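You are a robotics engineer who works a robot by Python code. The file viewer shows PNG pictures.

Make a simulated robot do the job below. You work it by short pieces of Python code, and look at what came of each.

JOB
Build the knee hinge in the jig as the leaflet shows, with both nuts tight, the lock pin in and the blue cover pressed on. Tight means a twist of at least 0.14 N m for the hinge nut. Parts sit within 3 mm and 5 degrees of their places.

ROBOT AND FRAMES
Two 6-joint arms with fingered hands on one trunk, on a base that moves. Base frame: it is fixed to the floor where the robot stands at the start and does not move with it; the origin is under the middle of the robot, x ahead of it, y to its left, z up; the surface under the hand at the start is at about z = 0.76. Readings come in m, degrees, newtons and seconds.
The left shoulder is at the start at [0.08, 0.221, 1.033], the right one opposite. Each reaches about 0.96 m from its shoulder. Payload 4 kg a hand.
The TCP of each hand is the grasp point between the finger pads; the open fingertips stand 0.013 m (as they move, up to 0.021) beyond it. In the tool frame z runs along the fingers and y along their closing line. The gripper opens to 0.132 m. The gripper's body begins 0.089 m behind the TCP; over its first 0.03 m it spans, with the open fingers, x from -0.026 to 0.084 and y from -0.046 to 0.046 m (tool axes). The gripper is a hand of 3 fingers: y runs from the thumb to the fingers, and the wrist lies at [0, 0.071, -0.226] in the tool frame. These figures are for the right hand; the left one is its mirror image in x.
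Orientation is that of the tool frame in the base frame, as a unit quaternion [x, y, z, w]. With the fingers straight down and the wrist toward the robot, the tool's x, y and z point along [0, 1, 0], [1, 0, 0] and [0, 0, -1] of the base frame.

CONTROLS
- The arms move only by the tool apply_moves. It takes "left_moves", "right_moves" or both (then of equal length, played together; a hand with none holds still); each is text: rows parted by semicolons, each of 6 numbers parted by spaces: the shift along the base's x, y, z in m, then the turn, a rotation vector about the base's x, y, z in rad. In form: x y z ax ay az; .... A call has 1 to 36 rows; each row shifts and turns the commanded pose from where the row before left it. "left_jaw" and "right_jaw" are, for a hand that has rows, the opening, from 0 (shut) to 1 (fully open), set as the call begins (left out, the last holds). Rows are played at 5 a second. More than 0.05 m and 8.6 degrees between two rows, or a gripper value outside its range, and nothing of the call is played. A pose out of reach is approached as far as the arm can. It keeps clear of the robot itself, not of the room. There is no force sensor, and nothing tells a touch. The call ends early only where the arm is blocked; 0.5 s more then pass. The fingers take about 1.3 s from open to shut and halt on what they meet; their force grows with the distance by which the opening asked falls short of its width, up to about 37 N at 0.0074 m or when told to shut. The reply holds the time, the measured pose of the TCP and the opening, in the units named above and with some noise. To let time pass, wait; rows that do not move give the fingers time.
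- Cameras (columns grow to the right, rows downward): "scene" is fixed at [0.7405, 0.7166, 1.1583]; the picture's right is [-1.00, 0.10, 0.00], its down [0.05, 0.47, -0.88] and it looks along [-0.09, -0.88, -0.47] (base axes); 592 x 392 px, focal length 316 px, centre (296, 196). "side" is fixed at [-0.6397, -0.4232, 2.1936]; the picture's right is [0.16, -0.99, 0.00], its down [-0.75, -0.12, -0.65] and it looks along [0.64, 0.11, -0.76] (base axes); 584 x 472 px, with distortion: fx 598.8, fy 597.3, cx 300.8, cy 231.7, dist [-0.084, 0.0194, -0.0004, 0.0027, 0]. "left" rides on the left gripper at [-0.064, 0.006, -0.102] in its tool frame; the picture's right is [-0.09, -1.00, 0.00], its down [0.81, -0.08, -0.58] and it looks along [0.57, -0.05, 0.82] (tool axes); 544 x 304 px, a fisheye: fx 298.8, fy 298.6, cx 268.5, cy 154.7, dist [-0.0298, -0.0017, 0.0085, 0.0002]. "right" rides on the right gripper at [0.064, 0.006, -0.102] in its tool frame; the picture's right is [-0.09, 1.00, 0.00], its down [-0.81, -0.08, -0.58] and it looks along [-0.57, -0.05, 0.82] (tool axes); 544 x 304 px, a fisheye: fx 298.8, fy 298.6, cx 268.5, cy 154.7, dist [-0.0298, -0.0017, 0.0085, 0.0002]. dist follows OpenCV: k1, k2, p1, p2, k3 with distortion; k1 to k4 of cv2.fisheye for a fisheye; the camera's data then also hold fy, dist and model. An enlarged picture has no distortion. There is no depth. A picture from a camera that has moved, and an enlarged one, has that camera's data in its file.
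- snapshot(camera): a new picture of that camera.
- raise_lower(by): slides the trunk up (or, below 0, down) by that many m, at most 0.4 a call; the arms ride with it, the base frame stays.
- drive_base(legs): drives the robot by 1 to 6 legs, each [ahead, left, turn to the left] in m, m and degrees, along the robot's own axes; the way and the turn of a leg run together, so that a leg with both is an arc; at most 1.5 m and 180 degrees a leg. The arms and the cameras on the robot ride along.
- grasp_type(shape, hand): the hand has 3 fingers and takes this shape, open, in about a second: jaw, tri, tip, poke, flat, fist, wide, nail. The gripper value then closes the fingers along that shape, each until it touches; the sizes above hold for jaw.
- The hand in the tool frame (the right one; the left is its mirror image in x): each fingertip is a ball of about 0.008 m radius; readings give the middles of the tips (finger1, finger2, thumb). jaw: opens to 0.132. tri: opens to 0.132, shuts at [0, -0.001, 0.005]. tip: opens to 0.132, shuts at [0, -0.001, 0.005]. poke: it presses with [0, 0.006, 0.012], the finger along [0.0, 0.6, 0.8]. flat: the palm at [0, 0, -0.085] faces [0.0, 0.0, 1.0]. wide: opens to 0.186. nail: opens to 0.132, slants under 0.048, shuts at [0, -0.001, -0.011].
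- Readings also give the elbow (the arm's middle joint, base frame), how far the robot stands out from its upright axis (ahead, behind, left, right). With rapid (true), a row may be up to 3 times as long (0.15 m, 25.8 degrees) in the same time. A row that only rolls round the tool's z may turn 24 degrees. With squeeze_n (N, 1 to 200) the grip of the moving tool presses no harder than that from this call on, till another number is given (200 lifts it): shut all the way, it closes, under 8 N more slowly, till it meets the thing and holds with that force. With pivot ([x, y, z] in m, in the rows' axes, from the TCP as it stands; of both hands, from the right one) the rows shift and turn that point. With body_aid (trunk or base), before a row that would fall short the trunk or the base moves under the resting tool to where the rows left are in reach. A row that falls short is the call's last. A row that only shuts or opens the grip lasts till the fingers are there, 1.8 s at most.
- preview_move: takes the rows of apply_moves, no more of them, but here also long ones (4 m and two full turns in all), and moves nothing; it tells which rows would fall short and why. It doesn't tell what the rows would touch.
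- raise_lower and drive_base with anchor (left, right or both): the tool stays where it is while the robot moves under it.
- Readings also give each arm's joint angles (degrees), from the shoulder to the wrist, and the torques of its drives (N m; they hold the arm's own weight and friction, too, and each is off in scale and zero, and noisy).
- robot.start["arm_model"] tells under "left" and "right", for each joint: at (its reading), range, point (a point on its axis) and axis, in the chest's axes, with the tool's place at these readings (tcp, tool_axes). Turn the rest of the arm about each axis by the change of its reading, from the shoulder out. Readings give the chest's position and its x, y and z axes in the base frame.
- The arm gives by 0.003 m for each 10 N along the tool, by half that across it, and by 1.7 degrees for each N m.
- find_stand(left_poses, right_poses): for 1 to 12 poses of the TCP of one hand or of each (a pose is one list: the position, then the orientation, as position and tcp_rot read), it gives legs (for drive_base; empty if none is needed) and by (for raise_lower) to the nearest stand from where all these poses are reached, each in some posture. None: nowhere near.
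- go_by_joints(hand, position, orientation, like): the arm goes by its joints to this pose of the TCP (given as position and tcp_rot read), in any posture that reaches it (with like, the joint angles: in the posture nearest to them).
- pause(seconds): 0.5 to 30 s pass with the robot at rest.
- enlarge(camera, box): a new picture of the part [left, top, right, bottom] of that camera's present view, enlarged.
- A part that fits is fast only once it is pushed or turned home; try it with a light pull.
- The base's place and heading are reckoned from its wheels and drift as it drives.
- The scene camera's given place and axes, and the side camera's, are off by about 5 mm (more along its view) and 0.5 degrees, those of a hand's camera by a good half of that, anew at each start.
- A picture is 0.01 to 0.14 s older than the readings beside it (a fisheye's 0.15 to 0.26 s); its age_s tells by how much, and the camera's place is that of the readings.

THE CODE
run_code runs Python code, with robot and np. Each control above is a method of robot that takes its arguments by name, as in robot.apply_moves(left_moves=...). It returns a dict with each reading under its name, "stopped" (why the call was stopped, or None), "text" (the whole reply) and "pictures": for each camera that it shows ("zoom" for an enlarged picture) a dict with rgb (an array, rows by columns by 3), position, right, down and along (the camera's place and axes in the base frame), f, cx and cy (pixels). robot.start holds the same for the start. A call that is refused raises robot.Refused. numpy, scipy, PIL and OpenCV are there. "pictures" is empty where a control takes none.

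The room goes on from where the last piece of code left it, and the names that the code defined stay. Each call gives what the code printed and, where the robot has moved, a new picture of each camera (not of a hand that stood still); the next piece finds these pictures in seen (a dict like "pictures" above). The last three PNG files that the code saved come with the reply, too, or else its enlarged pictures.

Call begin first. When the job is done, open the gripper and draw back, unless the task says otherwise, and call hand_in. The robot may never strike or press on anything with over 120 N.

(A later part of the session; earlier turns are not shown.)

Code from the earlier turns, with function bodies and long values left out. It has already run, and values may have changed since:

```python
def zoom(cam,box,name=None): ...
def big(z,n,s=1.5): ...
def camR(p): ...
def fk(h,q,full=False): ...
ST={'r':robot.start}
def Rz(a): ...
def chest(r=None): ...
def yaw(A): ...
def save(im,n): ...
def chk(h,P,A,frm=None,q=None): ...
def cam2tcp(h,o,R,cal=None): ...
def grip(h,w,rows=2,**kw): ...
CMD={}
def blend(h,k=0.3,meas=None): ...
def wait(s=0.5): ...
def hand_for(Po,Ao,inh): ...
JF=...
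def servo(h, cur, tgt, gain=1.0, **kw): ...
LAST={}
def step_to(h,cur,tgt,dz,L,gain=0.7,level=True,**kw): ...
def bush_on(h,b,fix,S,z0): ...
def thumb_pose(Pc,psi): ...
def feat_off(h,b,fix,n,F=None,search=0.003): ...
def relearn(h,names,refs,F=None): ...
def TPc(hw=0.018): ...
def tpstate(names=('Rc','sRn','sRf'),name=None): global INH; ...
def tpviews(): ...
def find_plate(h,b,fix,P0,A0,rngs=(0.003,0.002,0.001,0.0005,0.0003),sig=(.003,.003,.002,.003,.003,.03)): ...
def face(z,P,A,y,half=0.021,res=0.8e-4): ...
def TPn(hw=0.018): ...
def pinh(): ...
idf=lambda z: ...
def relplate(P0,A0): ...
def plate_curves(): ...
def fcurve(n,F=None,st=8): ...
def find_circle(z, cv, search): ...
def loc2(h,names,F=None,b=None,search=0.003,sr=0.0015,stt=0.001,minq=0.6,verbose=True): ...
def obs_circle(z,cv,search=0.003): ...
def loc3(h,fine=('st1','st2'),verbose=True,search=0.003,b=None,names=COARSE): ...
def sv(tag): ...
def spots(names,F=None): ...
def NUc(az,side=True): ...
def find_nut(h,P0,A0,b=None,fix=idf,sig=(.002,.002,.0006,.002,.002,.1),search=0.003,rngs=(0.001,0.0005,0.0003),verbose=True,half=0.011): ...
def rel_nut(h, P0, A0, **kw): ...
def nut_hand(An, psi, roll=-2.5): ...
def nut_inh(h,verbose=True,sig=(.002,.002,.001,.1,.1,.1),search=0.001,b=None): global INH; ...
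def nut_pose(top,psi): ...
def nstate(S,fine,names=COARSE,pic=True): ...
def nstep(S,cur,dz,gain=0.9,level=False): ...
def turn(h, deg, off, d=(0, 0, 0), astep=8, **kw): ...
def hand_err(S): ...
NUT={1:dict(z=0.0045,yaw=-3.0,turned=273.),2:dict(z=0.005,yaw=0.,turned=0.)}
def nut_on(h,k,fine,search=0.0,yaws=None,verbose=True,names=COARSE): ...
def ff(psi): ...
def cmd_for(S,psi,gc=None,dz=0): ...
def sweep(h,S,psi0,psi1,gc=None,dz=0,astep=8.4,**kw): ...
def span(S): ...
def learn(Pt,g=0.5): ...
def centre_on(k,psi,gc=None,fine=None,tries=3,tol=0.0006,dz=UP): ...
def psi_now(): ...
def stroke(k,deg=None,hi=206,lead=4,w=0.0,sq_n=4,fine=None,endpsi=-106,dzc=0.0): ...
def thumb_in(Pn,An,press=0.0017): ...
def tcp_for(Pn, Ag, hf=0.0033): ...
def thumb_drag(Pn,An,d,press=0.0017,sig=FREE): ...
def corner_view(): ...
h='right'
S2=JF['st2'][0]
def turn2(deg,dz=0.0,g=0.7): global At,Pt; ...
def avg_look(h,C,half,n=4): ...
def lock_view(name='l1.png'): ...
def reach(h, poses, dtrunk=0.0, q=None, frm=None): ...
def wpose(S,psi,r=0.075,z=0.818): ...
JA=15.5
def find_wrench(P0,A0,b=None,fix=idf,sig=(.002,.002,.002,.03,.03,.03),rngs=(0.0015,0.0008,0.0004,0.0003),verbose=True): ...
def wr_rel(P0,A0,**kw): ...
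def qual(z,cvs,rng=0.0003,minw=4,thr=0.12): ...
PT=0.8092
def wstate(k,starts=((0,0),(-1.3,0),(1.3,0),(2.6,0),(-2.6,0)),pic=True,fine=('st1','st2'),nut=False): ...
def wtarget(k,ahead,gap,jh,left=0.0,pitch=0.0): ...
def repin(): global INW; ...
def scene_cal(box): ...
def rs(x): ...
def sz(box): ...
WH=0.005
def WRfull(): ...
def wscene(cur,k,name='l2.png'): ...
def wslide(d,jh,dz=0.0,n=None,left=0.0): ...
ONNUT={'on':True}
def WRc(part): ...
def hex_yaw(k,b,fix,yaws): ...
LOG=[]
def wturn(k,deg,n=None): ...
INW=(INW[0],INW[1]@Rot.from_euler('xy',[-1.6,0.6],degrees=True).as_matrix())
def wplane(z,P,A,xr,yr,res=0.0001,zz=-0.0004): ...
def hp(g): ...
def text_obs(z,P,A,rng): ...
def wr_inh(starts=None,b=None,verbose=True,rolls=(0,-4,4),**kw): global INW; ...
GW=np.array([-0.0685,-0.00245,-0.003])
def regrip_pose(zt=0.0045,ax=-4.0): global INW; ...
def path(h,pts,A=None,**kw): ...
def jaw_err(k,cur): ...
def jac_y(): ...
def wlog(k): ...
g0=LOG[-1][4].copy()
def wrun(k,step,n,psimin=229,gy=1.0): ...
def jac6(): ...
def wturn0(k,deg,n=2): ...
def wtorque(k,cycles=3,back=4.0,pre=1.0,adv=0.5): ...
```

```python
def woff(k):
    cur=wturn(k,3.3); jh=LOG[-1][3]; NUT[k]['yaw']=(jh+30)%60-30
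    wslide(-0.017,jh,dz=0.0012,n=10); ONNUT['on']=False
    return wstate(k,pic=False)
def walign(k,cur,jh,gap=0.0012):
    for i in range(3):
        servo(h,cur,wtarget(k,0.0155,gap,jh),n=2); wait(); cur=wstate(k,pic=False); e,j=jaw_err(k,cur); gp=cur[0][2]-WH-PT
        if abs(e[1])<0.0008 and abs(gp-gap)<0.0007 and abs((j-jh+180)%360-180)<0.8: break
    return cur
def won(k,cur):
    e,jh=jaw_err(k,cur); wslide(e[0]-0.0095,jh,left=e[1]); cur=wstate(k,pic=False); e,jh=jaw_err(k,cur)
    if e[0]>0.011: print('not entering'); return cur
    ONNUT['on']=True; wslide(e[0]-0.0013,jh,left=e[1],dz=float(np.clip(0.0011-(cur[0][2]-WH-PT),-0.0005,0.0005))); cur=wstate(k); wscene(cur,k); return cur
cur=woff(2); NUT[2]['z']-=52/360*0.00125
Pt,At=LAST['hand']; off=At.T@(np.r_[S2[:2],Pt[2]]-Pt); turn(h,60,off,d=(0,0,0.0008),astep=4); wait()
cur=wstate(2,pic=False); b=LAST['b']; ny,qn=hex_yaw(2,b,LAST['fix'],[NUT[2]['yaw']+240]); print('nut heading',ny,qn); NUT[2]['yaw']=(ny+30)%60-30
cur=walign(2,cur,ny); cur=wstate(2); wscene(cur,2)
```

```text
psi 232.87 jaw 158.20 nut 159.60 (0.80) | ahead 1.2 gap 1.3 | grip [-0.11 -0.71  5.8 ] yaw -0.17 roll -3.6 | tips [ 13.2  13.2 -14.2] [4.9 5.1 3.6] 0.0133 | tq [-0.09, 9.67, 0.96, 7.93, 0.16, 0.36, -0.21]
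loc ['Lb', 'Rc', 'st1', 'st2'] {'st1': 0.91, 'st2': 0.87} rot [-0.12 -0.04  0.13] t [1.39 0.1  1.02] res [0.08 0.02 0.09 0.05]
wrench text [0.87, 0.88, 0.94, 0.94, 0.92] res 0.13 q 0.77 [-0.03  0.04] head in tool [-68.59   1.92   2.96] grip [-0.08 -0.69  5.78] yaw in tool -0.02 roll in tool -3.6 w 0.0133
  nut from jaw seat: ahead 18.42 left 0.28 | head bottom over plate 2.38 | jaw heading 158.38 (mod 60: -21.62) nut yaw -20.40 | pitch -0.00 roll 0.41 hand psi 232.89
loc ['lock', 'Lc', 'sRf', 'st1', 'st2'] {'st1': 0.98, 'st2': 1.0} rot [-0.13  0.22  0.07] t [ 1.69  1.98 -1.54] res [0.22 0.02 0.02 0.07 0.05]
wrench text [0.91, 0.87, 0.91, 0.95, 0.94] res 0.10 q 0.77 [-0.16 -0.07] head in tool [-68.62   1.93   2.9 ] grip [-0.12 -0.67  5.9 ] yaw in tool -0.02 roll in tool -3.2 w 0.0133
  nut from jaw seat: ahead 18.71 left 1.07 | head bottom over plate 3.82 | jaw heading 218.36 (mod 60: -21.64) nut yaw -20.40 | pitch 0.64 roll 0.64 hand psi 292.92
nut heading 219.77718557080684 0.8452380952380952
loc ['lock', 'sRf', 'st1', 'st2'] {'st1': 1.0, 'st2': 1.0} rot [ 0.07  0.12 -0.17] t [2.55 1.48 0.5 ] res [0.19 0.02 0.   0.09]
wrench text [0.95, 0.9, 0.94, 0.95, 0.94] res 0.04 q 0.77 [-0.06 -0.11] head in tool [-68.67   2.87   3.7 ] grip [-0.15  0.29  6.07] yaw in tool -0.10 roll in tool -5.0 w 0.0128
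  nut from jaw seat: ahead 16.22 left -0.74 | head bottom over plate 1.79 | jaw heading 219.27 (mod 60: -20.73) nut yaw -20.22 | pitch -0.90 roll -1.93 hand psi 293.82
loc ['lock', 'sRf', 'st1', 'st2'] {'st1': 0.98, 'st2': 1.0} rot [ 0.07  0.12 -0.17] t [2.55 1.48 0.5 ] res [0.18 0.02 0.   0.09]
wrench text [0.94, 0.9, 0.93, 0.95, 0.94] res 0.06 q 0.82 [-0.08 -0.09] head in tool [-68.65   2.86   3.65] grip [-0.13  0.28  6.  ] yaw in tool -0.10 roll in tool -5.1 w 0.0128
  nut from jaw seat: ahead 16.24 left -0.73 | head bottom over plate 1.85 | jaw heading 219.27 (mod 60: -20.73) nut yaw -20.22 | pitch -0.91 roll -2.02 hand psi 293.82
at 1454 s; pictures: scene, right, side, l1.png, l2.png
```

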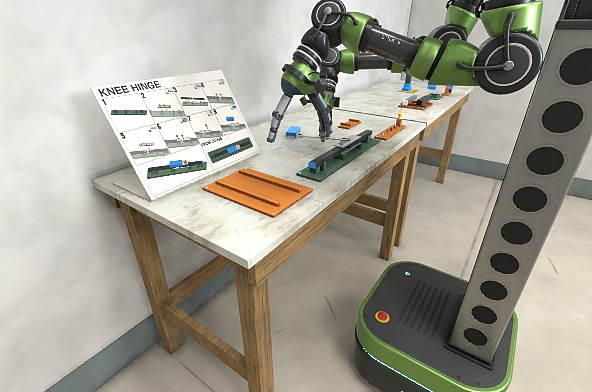

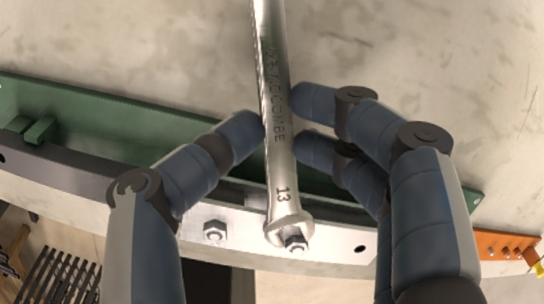

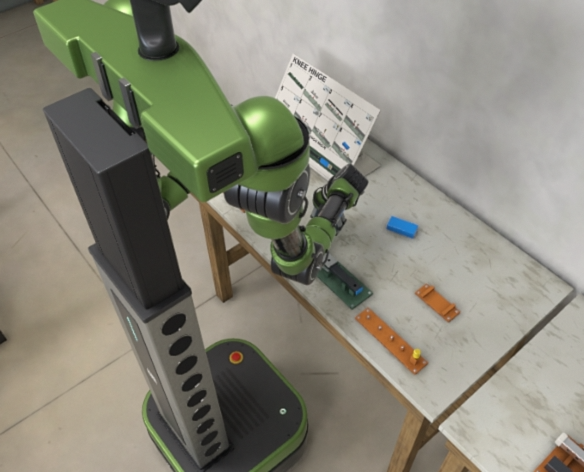

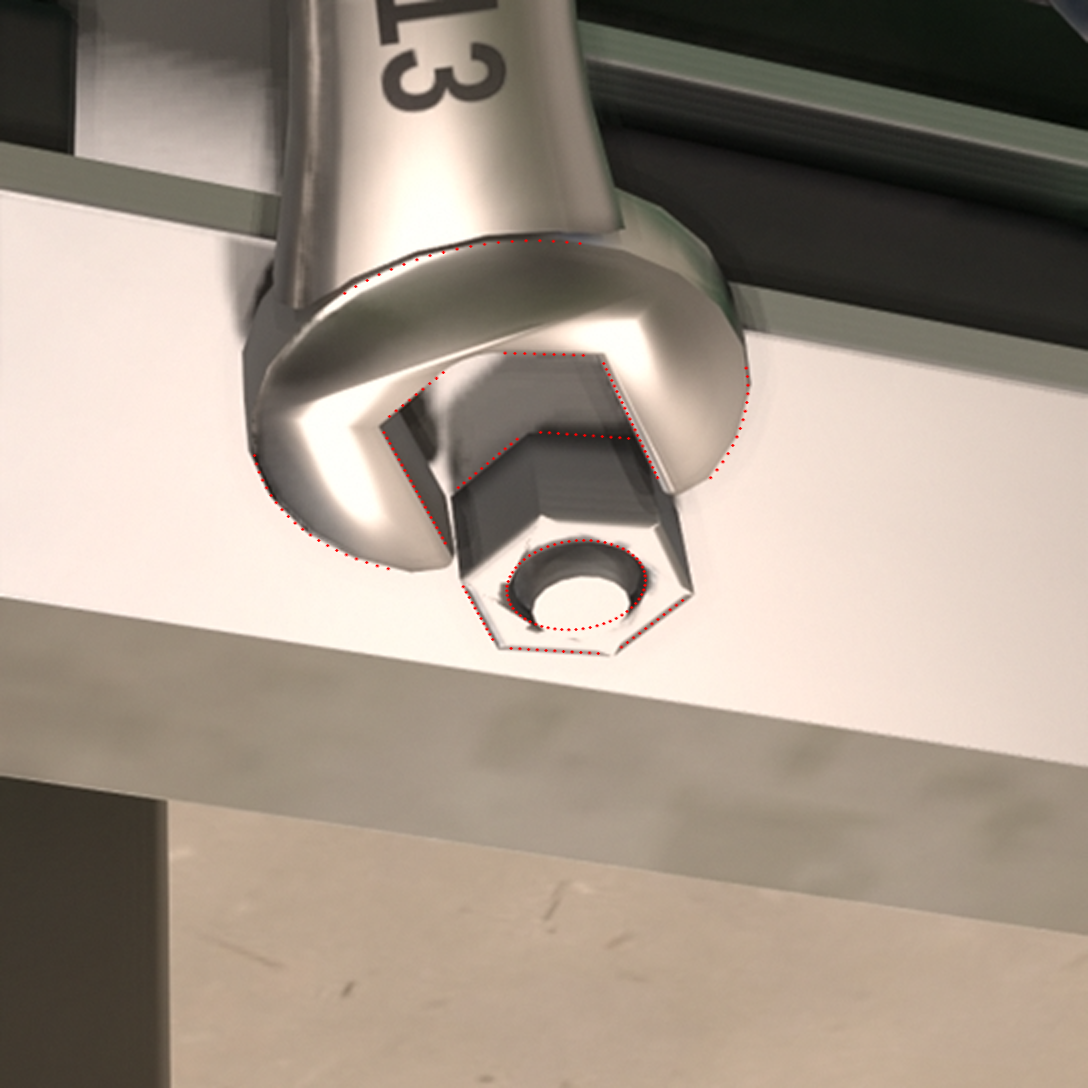

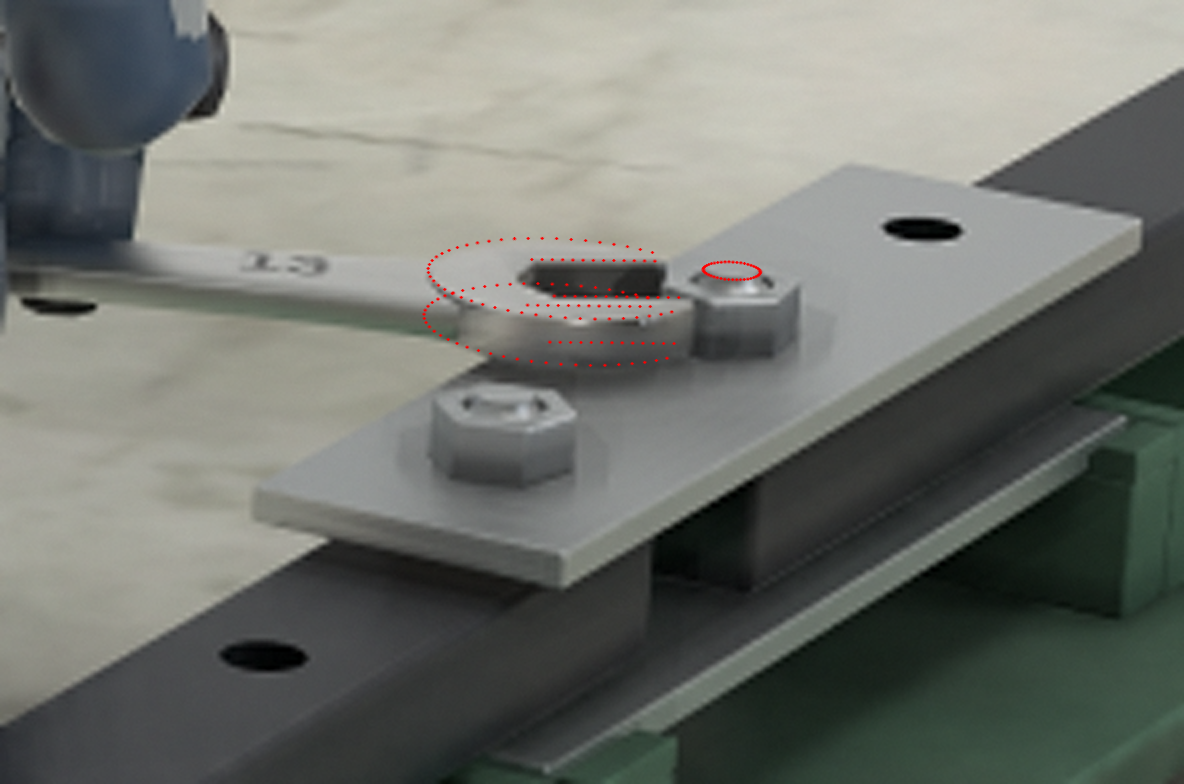

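```python
cur=won(2,cur); cur=wlog(2); g0=LOG[-1][4].copy()
wrun(2,-4,7,gy=1.3)
```

```text
loc ['lock', 'sRf', 'st1', 'st2'] {'st1': 0.98, 'st2': 0.98} rot [ 0.12  0.09 -0.16] t [ 2.58  0.88 -0.51] res [0.11 0.02 0.01 0.1 ]
wrench text [0.94, 0.9, 0.92, 0.94, 0.94] res 0.07 q 0.87 [-0.09 -0.07] head in tool [-68.64   3.13   3.25] grip [-0.15  0.29  6.  ] yaw in tool 0.11 roll in tool -4.9 w 0.0129
  nut from jaw seat: ahead 8.93 left -0.10 | head bottom over plate 1.19 | jaw heading 219.45 (mod 60: -20.55) nut yaw -20.22 | pitch -0.60 roll -1.84 hand psi 293.81
loc ['lock', 'sRf', 'st1', 'st2'] {'st1': 1.0, 'st2': 1.0} rot [ 0.01  0.07 -0.14] t [3.16 0.75 0.04] res [0.09 0.01 0.02 0.11]
wrench text [0.94, 0.92, 0.92, 0.93, 0.96] res 0.06 q 0.79 [-0.11 -0.04] head in tool [-68.38   2.83   1.77] grip [ 0.04 -0.12  5.91] yaw in tool 0.19 roll in tool -5.3 w 0.0135
  nut from jaw seat: ahead 1.45 left -0.27 | head bottom over plate 2.71 | jaw heading 219.49 (mod 60: -20.51) nut yaw -20.22 | pitch 0.63 roll -2.30 hand psi 293.83
psi 293.83 jaw 219.50 nut 219.67 (0.67) | ahead 1.5 gap 2.8 | grip [ 0.07 -0.11  5.79] yaw 0.19 roll -5.8 | tips [ 13.9  13.6 -12.7] [5.2 5.6 2.7] 0.0135 | tq [-0.52, 12.97, 0.87, 6.88, 0.47, -0.3, -0.04]
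psi 290.08 jaw 216.16 nut 218.94 (0.67) | ahead 1.5 gap 2.7 | grip [-0.12 -0.57  5.75] yaw 0.61 roll -4.1 | tips [ 13.2  14.  -14.1] [4.9 4.  3.5] 0.0136 | tq [-0.03, 12.98, 0.67, 7.25, 0.24, -0.1, -0.2]
psi 285.97 jaw 213.37 nut 216.43 (0.67) | ahead 1.4 gap 2.6 | grip [ 0.11 -1.    5.78] yaw 1.93 roll -3.8 | tips [ 13.2  12.7 -14.3] [4.9 3.6 4. ] 0.0135 | tq [0.86, 12.99, 0.64, 6.74, 0.09, -0.29, -0.15]
psi 282.16 jaw 209.45 nut 212.44 (0.67) | ahead 1.1 gap 2.4 | grip [-0.17 -1.33  5.97] yaw 1.82 roll -3.1 | tips [ 13.2  12.7 -15.4] [4.9 3.6 4.3] 0.0129 | tq [0.38, 12.71, 0.9, 7.29, 0.05, 0.01, -0.21]
psi 278.48 jaw 205.09 nut 208.45 (0.67) | ahead 1.0 gap 2.3 | grip [-0.01 -1.42  6.11] yaw 1.11 roll -3.2 | tips [ 13.2  12.8 -14.2] [4.9 4.5 3.9] 0.0126 | tq [0.66, 11.94, 0.76, 7.19, -0.12, -0.15, -0.16]
load
at 1464 s; pictures: scene, right, side, l2.png, l1.png
```

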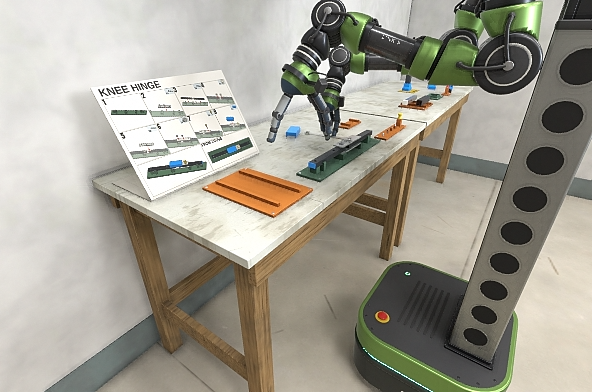

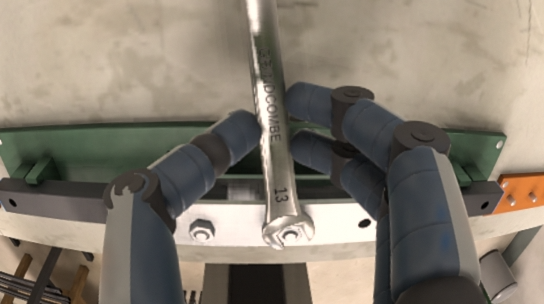

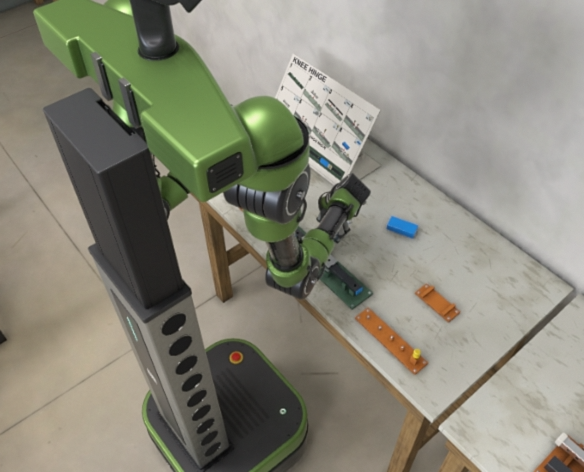

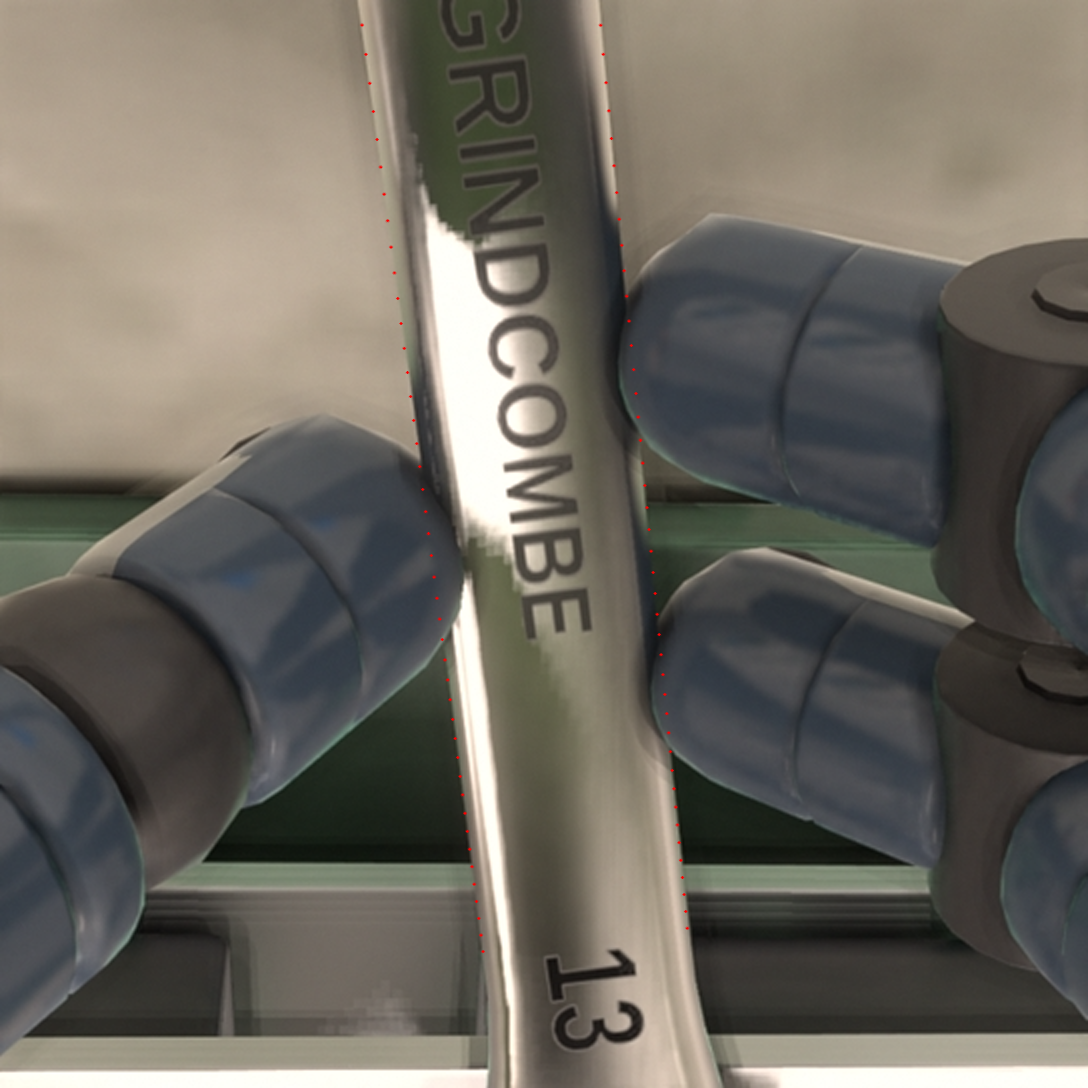

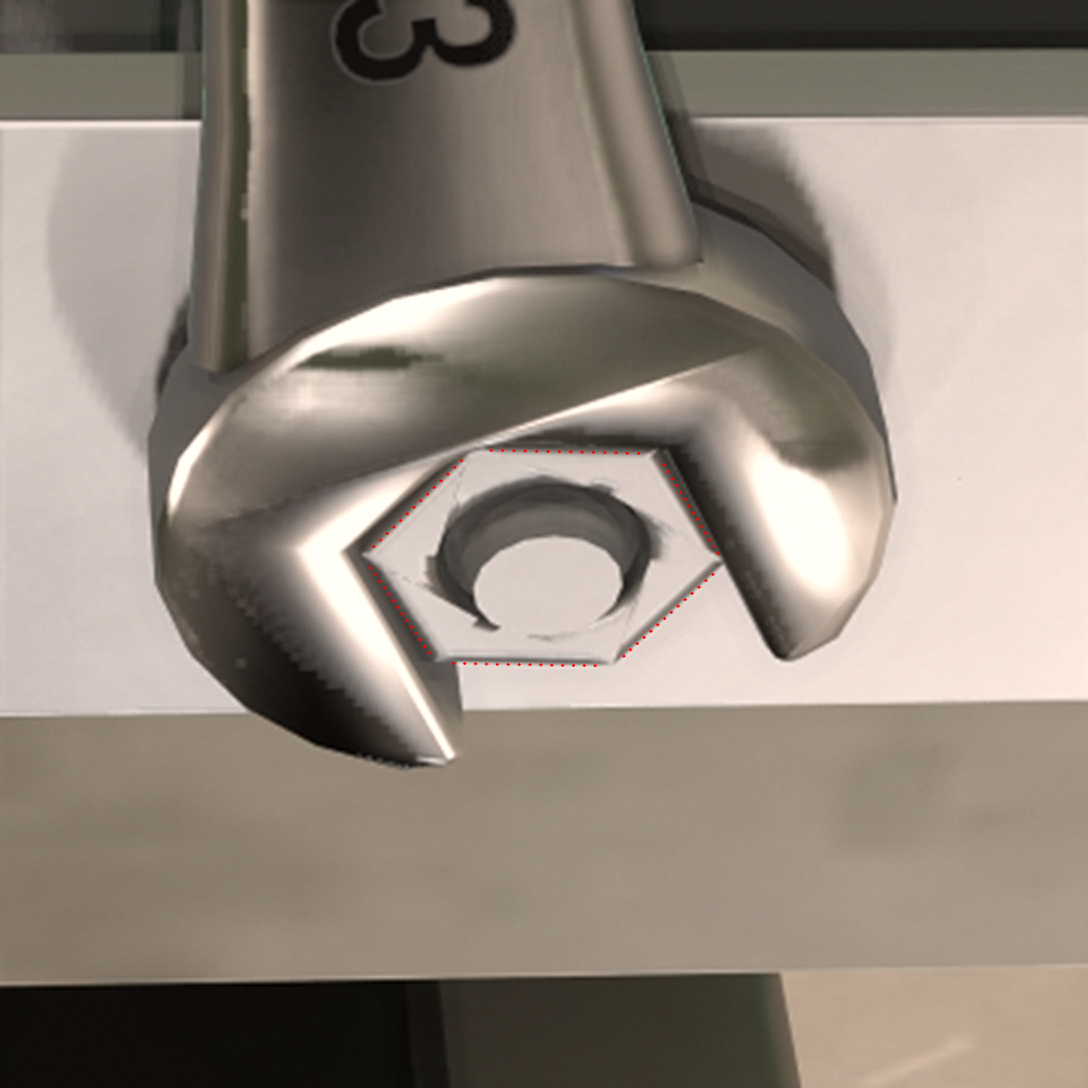

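```python
g0=np.array([0,-0.7,5.6]); wrun(2,-4,8,gy=1.6)
```

```text
psi 274.21 jaw 201.52 nut 204.95 (0.67) | ahead 1.0 gap 2.2 | grip [-0.06 -1.5   6.15] yaw 1.80 roll -3.3 | tips [ 13.2  12.8 -14.7] [4.9 4.5 4.3] 0.0126 | tq [0.66, 11.82, 0.97, 7.31, -0.13, -0.12, -0.21]
psi 270.15 jaw 197.70 nut 201.03 (0.67) | ahead 1.1 gap 2.3 | grip [ 0.12 -1.51  6.11] yaw 2.07 roll -3.3 | tips [ 12.   12.8 -14.7] [4.5 4.5 4.3] 0.0127 | tq [0.55, 11.01, 0.88, 7.0, -0.09, -0.2, -0.11]
psi 266.24 jaw 193.87 nut 197.15 (0.67) | ahead 1.1 gap 2.3 | grip [-0.19 -1.61  6.1 ] yaw 2.15 roll -3.3 | tips [ 13.6  12.8 -14.7] [5.2 4.5 4.3] 0.0127 | tq [1.09, 11.37, 1.01, 7.45, -0.29, 0.01, -0.21]
psi 262.10 jaw 189.18 nut 192.41 (0.67) | ahead 1.1 gap 2.3 | grip [-0.3  -1.53  6.15] yaw 1.59 roll -3.3 | tips [ 11.8  12.8 -14.7] [4.4 4.5 4.3] 0.0126 | tq [0.75, 10.92, 0.88, 7.69, -0.28, 0.12, -0.25]
psi 258.03 jaw 185.62 nut 188.66 (0.82) | ahead 1.0 gap 2.3 | grip [-0.34 -1.57  6.19] yaw 2.09 roll -2.9 | tips [ 11.7  12.8 -14.7] [3.9 4.5 4.3] 0.0126 | tq [1.05, 10.74, 0.76, 7.38, -0.36, 0.03, -0.27]
psi 254.14 jaw 181.50 nut 184.85 (0.82) | ahead 1.1 gap 2.2 | grip [-0.18 -1.64  6.26] yaw 1.86 roll -2.6 | tips [ 11.7  12.8 -14.7] [3.9 4.5 4.3] 0.0126 | tq [0.91, 10.29, 0.98, 7.16, -0.34, -0.13, -0.2]
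psi 250.14 jaw 177.87 nut 181.18 (0.81) | ahead 1.1 gap 2.3 | grip [-0.21 -1.59  6.08] yaw 2.23 roll -2.0 | tips [ 13.2  12.8 -14.7] [4.5 4.5 4.3] 0.0124 | tq [0.79, 9.87, 0.94, 7.36, -0.38, -0.09, -0.26]
psi 246.11 jaw 172.99 nut 176.08 (0.69) | ahead 1.1 gap 2.2 | grip [-0.4  -1.6   6.31] yaw 1.39 roll -2.0 | tips [ 13.2  12.8 -14.7] [4.5 4.5 4.3] 0.0124 | tq [1.24, 9.7, 1.03, 7.04, -0.47, -0.09, -0.29]
at 1478 s; pictures: scene, right, side, l2.png, l1.png
```

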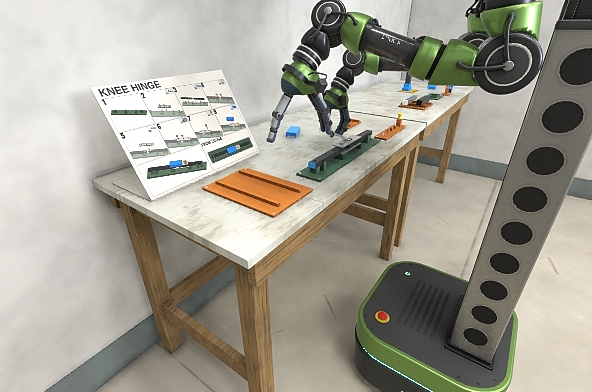

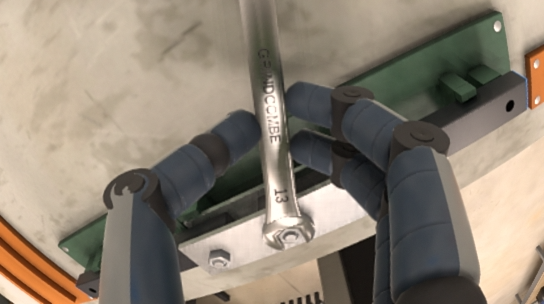

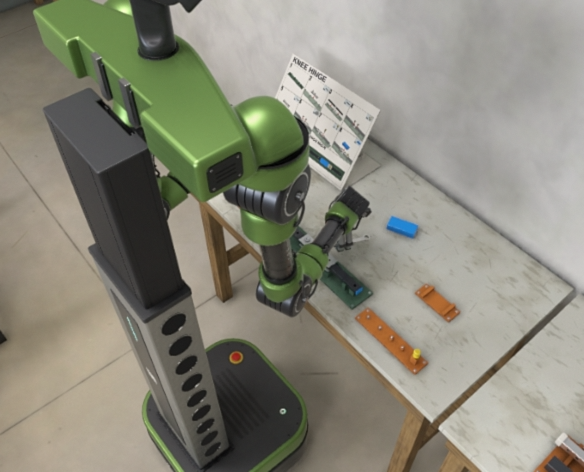

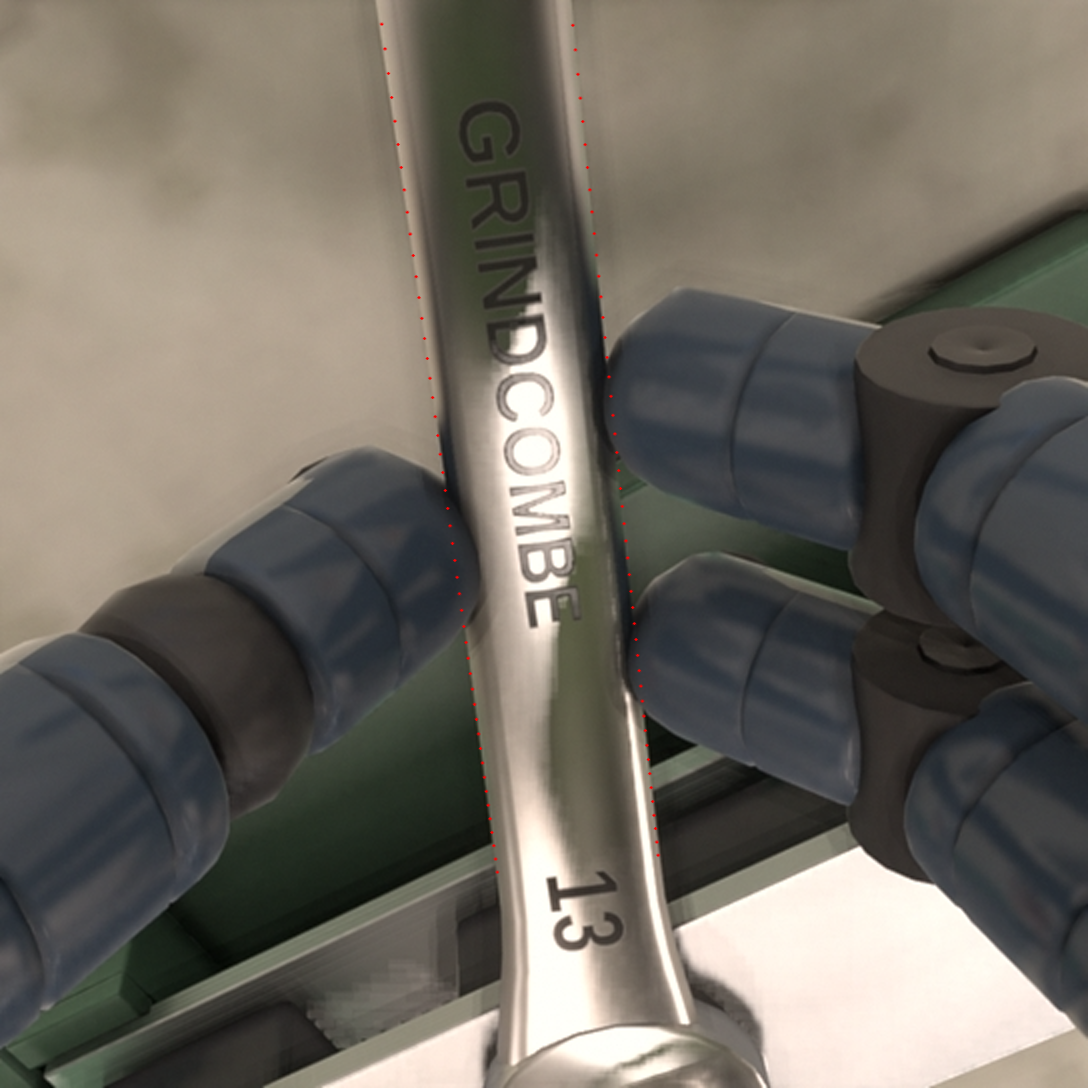

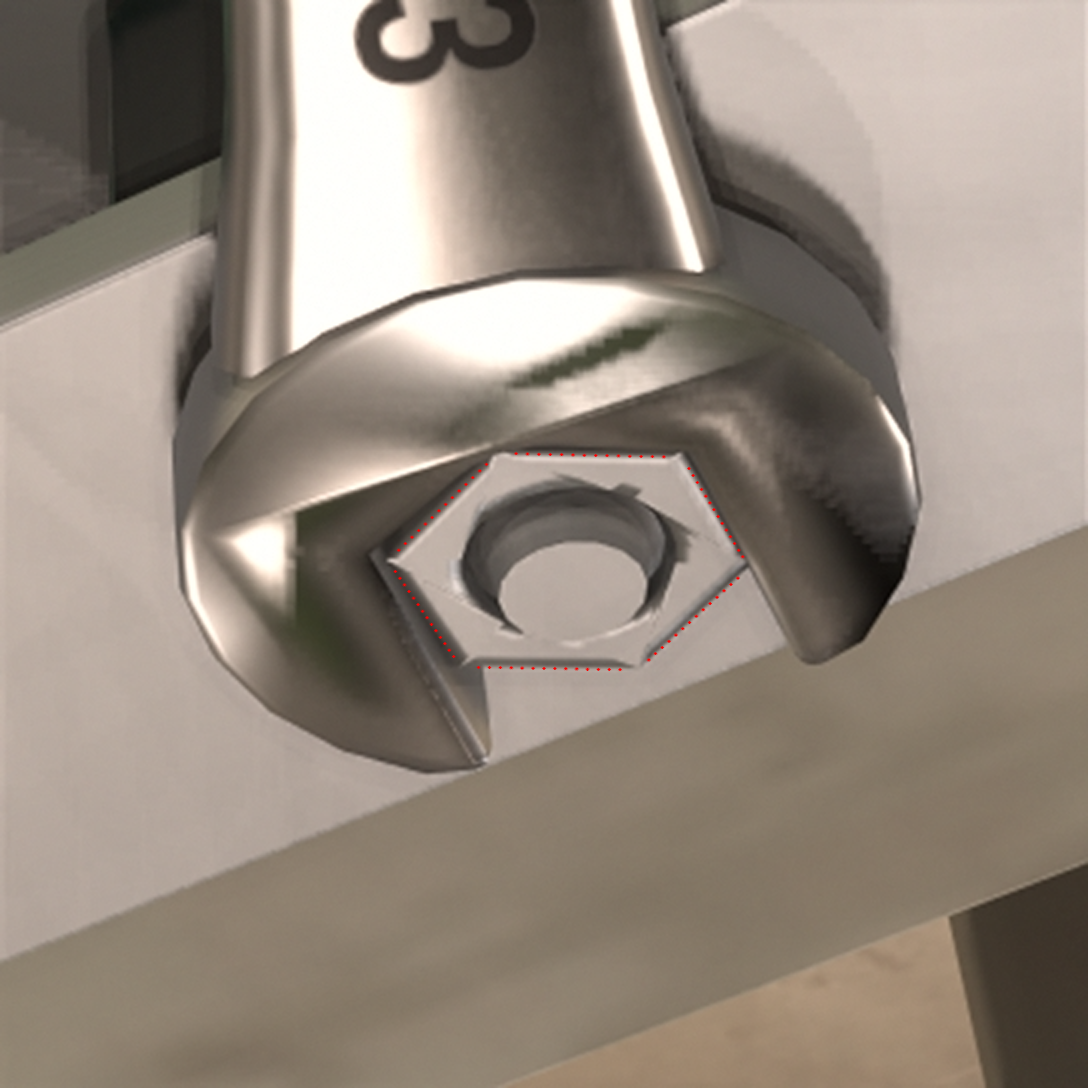

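```python
print(jac_y().round(3))
cur=wturn(2,1.5); cur=woff(2); NUT[2]['z']-=44/360*0.00125
def to_rack():
    blend(h,1.0); P,A=CMD[h]; path(h,[(P+[0.002,0,0.006],3),(P+[0.006,0,0.022],4)])
    P,A=CMD[h]; A1=Rz(-90-yaw(A))@A; T=np.array([0.696,-0.262,0.838]); assert chk(h,T,A1)[0]>3
    path(h,[(T,24)],A=A1); path(h,[(np.array([0.707,-0.262,0.808]),6)]); turn(h,90,(0,0,0),astep=5); wait()
    P,A,Pt,At,ql=wr_inh(); servo(h,(P+A@GW,A),(np.array([0.7077,-0.2625,0.7786+0.006]),Rz(-90)),n=4); wait(); P,A,Pt,At,ql=wr_inh()
    print('grip point',P+A@GW,'tilt',np.degrees(A[2,:2]),'chest',chest()[0][2]); return P,A
P,A=to_rack(); big(zoom('scene',[339,112,363,130]),'l3.png',1.6)
```

```text
[ 0.276 -0.428  0.    -0.167 -0.16  -0.14  -0.   ]
psi 247.51 jaw 173.77 nut 176.77 (0.81) | ahead 1.1 gap 2.3 | grip [-0.09 -0.97  6.27] yaw 0.76 roll -2.1 | tips [ 13.2  12.8 -13.7] [4.5 4.5 3.8] 0.0124 | tq [0.25, 10.52, 0.82, 7.63, 0.09, 0.08, -0.17]
psi 250.77 jaw 176.77 nut 177.72 (0.82) | ahead 1.3 gap 2.2 | grip [-0.16 -0.41  6.56] yaw 0.53 roll -4.7 | tips [ 12.4  14.5 -13.9] [5.7 5.1 2.8] 0.0118 | tq [-0.38, 11.09, 0.84, 7.63, 0.32, 0.24, -0.16]
loc ['sLf', 'Lc', 'Rc', 'sRf', 'st1', 'st2'] {'st1': 0.89, 'st2': 0.87} rot [-0.06 -0.04  0.03] t [0.87 0.95 0.68] res [0.04 0.03 0.45 0.09 0.08 0.07]
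wrench text [0.87, 0.81, 0.84, 0.82, 0.88] res 0.12 q 0.80 [-0.07 -0.06] head in tool [-68.55   1.99   1.96] grip [-0.14 -0.97  6.26] yaw in tool 0.37 roll in tool -1.4 w 0.012
  nut from jaw seat: ahead 18.42 left 0.56 | head bottom over plate 3.28 | jaw heading 176.60 (mod 60: -3.40) nut yaw -2.28 | pitch 0.55 roll 2.05 hand psi 250.77
wrench text [0.87, 0.96, 0.99, 1.0, 0.98] res 0.09 q 0.85 [-0.14 -0.09] head in tool [-68.54   4.11   2.31] grip [-0.22 -0.45  6.57] yaw in tool 1.65 roll in tool -2.8 w 0.0129
wrench text [0.91, 0.97, 0.99, 0.99, 0.97] res 0.06 q 0.80 [-0.23 -0.1 ] head in tool [-68.54   4.39   3.52] grip [-0.16 -0.44  6.3 ] yaw in tool 1.92 roll in tool -1.7 w 0.013
grip point [ 0.7086 -0.263   0.7845] tilt [-1.2387  1.1973] chest 1.4611
at 1499 s; pictures: scene, right, side, l3.png
```

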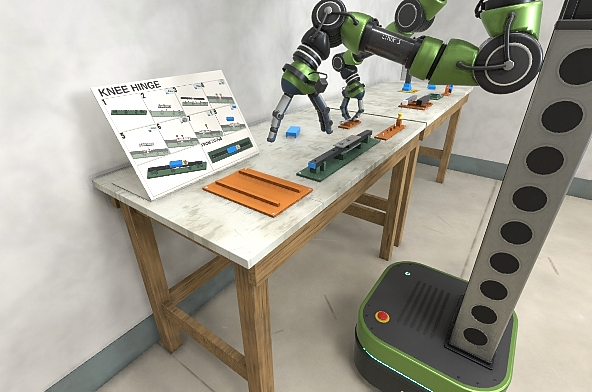

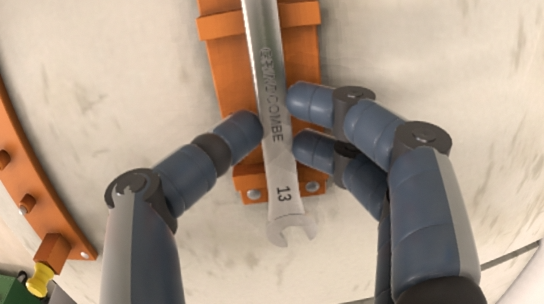

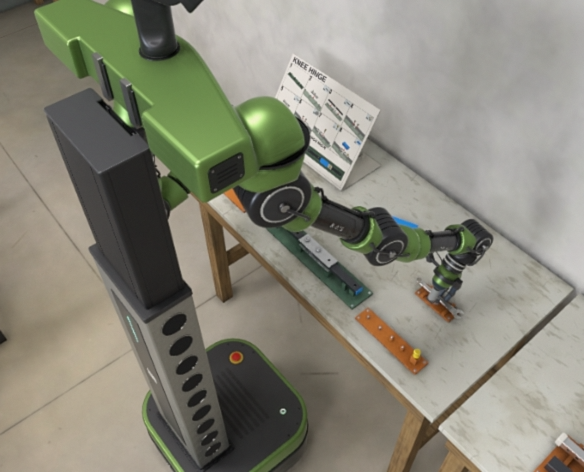

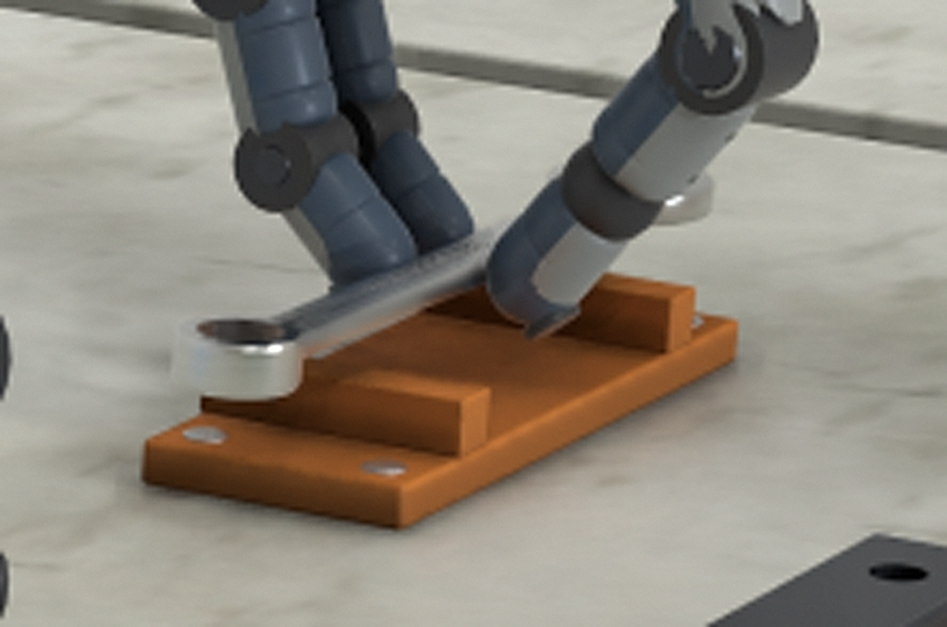

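```python
P,A=CMD[h]; path(h,[(P+[-0.0007,0,-0.0062],5)]); wait()
grip(h,0.020,rows=2); wait(); P,A,Pt,At,ql=wr_inh(); print(P,np.degrees(A[2,:2]),np.degrees(np.arctan2(A[1,0],A[0,0])))
regrip_pose(zt=0.0046,ax=-3.3); big(zoom('scene',[339,112,363,130]),'l3.png',1.6)
```

```text
wrench text [0.88, 0.96, 0.99, 1.0, 0.97] res 0.07 q 0.90 [-0.11 -0.08] head in tool [-68.54   4.53   2.31] grip [-0.23 -0.36  6.54] yaw in tool 1.86 roll in tool -4.5 w 0.0202
[ 0.7119 -0.3327  0.7815] [ 0.0109 -1.689 ] -89.77388649305276
wrench text [0.94, 0.99, 1.0, 1.0, 0.97] res 0.03 q 0.90 [-0.24 -0.12] head in tool [-68.46   3.52   2.47] grip [0.05 0.6  4.94] yaw in tool 0.21 roll in tool -4.2 w 0.0206
  tcp [ 0.7079 -0.2631  0.7836] chest 1.4611 [[0.0122, 0.0173, 0.0056], [-0.0114, 0.0176, 0.0048], [0.0001, -0.0197, 0.004]]
at 1505 s; pictures: scene, right, side, l3.png
```

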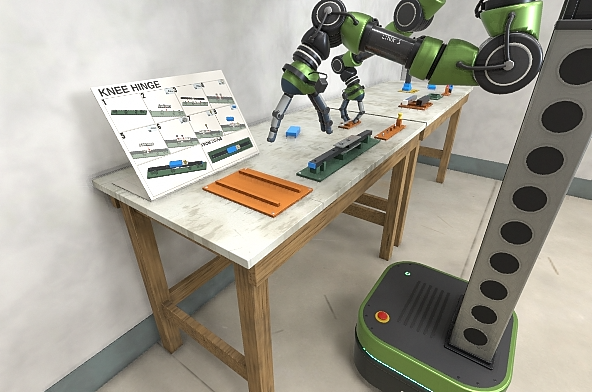

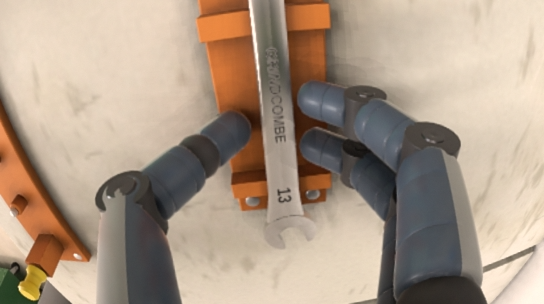

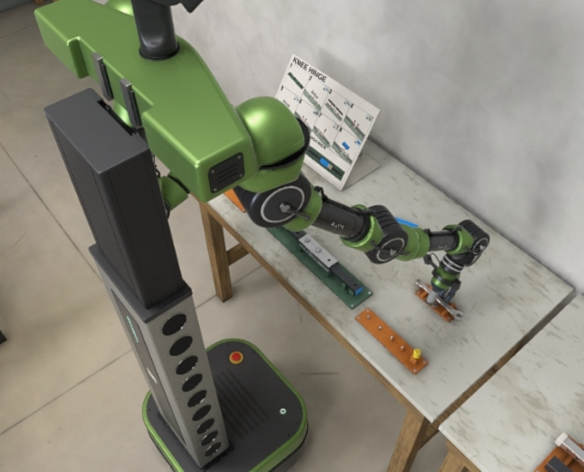

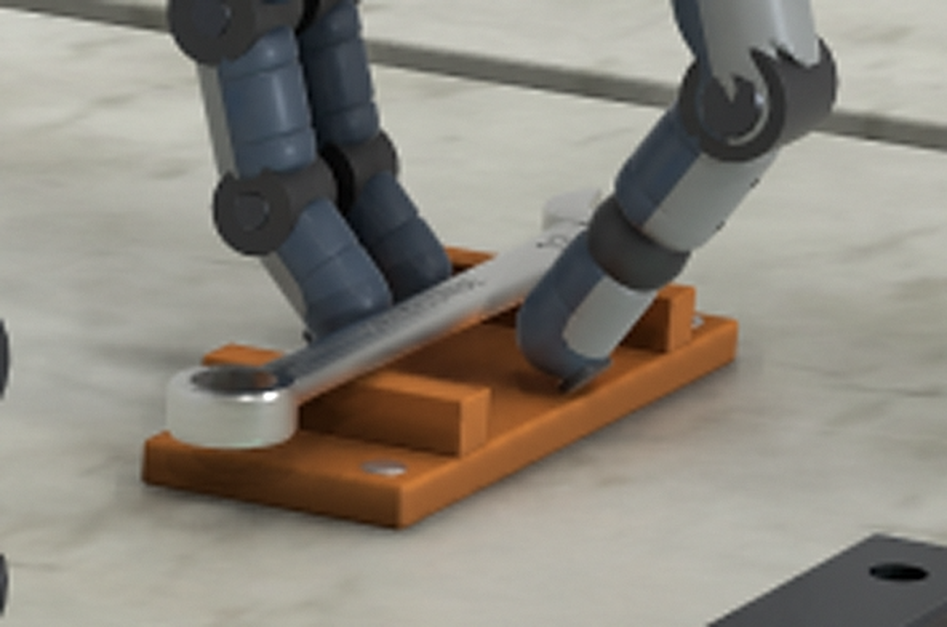

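```python
grip(h,0.0105,rows=2,squeeze_n=5); wait(); grip(h,0.007,rows=2,squeeze_n=5); wait(); wr_inh()
P,A=CMD[h]; path(h,[(P+[0,0,0.006],4)]); wait(); P,A,Pt,At,ql=wr_inh(); g=INW[0]+INW[1]@GW
assert ql>0.6 and 0.0035<g[2]<0.0055 and abs(A[2,1])<0.08 and abs(A[2,0])<0.04
P,A=CMD[h]; path(h,[(P+[0,0,0.018],4)]); turn(h,-88,(0,0,0),astep=5)
P,A=CMD[h]; path(h,[(P+[-0.01,0,0.028],4)])
Ph,Ah=hand_for(*wtarget(1,0.022,0.018,196.8),INW); print(Ph,chk(h,Ph,Ah)); path(h,[(Ph,26)],A=Ah); wait(); blend(h,0.5)
cur=wstate(1,pic=False)
servo(h,cur,wtarget(1,0.0165,0.005,196.8),n=5); wait(); cur=wstate(1,pic=False)
ny,qn=hex_yaw(1,LAST['b'],LAST['fix'],[196.8]); print('nut heading',ny,qn); NUT[1]['yaw']=(ny+30)%60-30
cur=walign(1,cur,ny); cur=wstate(1); wscene(cur,1)
```

```text
wrench text [0.95, 0.98, 1.0, 1.0, 0.97] res 0.04 q 0.93 [-0.17 -0.12] head in tool [-68.51   2.4    2.15] grip [0.01 0.   4.67] yaw in tool -0.32 roll in tool -6.6 w 0.012
wrench text [0.95, 0.98, 1.0, 1.0, 0.97] res 0.02 q 0.91 [-0.23 -0.16] head in tool [-68.52   2.49   2.45] grip [0.01 0.02 4.74] yaw in tool -0.26 roll in tool -6.7 w 0.0119
[0.6347 0.1362 0.8339] (np.float64(15.9), array([-28.9,  15. ,   0. ,  74. ,  30.4, -74.6, 113.6]), np.float64(1.099))
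loc ['sLf', 'Lb', 'Lc', 'Rc', 'sRf', 'st1', 'st2'] {'st1': 0.98, 'st2': 0.78} rot [ 0.03 -0.16  0.15] t [-0.37  1.2   0.92] res [0.07 0.32 0.02 0.49 0.05 0.17 0.04]
wrench text [0.94, 0.84, 0.91, 0.94, 0.9] res 0.10 q 0.83 [-0.06 -0.08] head in tool [-68.35   1.23   1.07] grip [0.11 0.06 5.41] yaw in tool -1.21 roll in tool -3.3 w 0.0108
  nut from jaw seat: ahead 21.34 left 1.73 | head bottom over plate 16.60 | jaw heading 195.99 (mod 60: 15.99) nut yaw 16.85 | pitch 0.88 roll 3.41 hand psi 271.81
loc ['sLf', 'Lb', 'Lc', 'Rc', 'sRf', 'st1', 'st2'] {'st1': 0.96, 'st2': 0.62} rot [ 0.01 -0.11  0.09] t [1.69 1.52 0.9 ] res [0.05 0.3  0.01 0.44 0.08 0.2  0.04]
wrench text [0.9, 0.82, 0.89, 0.95, 0.97] res 0.11 q 0.83 [-0.19 -0.17] head in tool [-68.42   2.54   2.26] grip [ 0.07 -0.01  5.27] yaw in tool -0.06 roll in tool -3.3 w 0.0107
  nut from jaw seat: ahead 16.41 left -2.04 | head bottom over plate 4.13 | jaw heading 197.74 (mod 60: 17.74) nut yaw 16.85 | pitch -1.05 roll 0.04 hand psi 272.25
nut heading 196.387333433791 0.8690476190476191
loc ['sLf', 'Lb', 'Lc', 'Rc', 'sRf', 'st1'] {'st1': 0.89, 'st2': 0.38} rot [ 0.09 -0.07  0.04] t [0.35 1.05 1.29] res [0.02 0.11 0.05 0.4  0.05 0.45]
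wrench text [0.89, 0.85, 0.93, 0.94, 0.97] res 0.10 q 0.87 [-0.14 -0.13] head in tool [-68.44   2.53   2.33] grip [0.06 0.   5.34] yaw in tool -0.06 roll in tool -2.9 w 0.0107
  nut from jaw seat: ahead 16.48 left -0.32 | head bottom over plate 1.86 | jaw heading 196.55 (mod 60: 16.55) nut yaw 16.39 | pitch 0.04 roll 0.29 hand psi 271.11
loc ['sLf', 'Lb', 'Lc', 'Rc', 'sRf', 'st1'] {'st1': 0.89, 'st2': 0.38} rot [ 0.09 -0.07  0.04] t [0.35 1.05 1.29] res [0.02 0.11 0.05 0.4  0.05 0.45]
wrench text [0.89, 0.84, 0.93, 0.94, 0.97] res 0.09 q 0.90 [-0.14 -0.12] head in tool [-68.44   2.53   2.33] grip [0.06 0.   5.35] yaw in tool -0.06 roll in tool -2.9 w 0.0107
  nut from jaw seat: ahead 16.48 left -0.32 | head bottom over plate 1.86 | jaw heading 196.55 (mod 60: 16.55) nut yaw 16.39 | pitch 0.05 roll 0.34 hand psi 271.11
at 1526 s; pictures: scene, right, side, l1.png, l2.png
```

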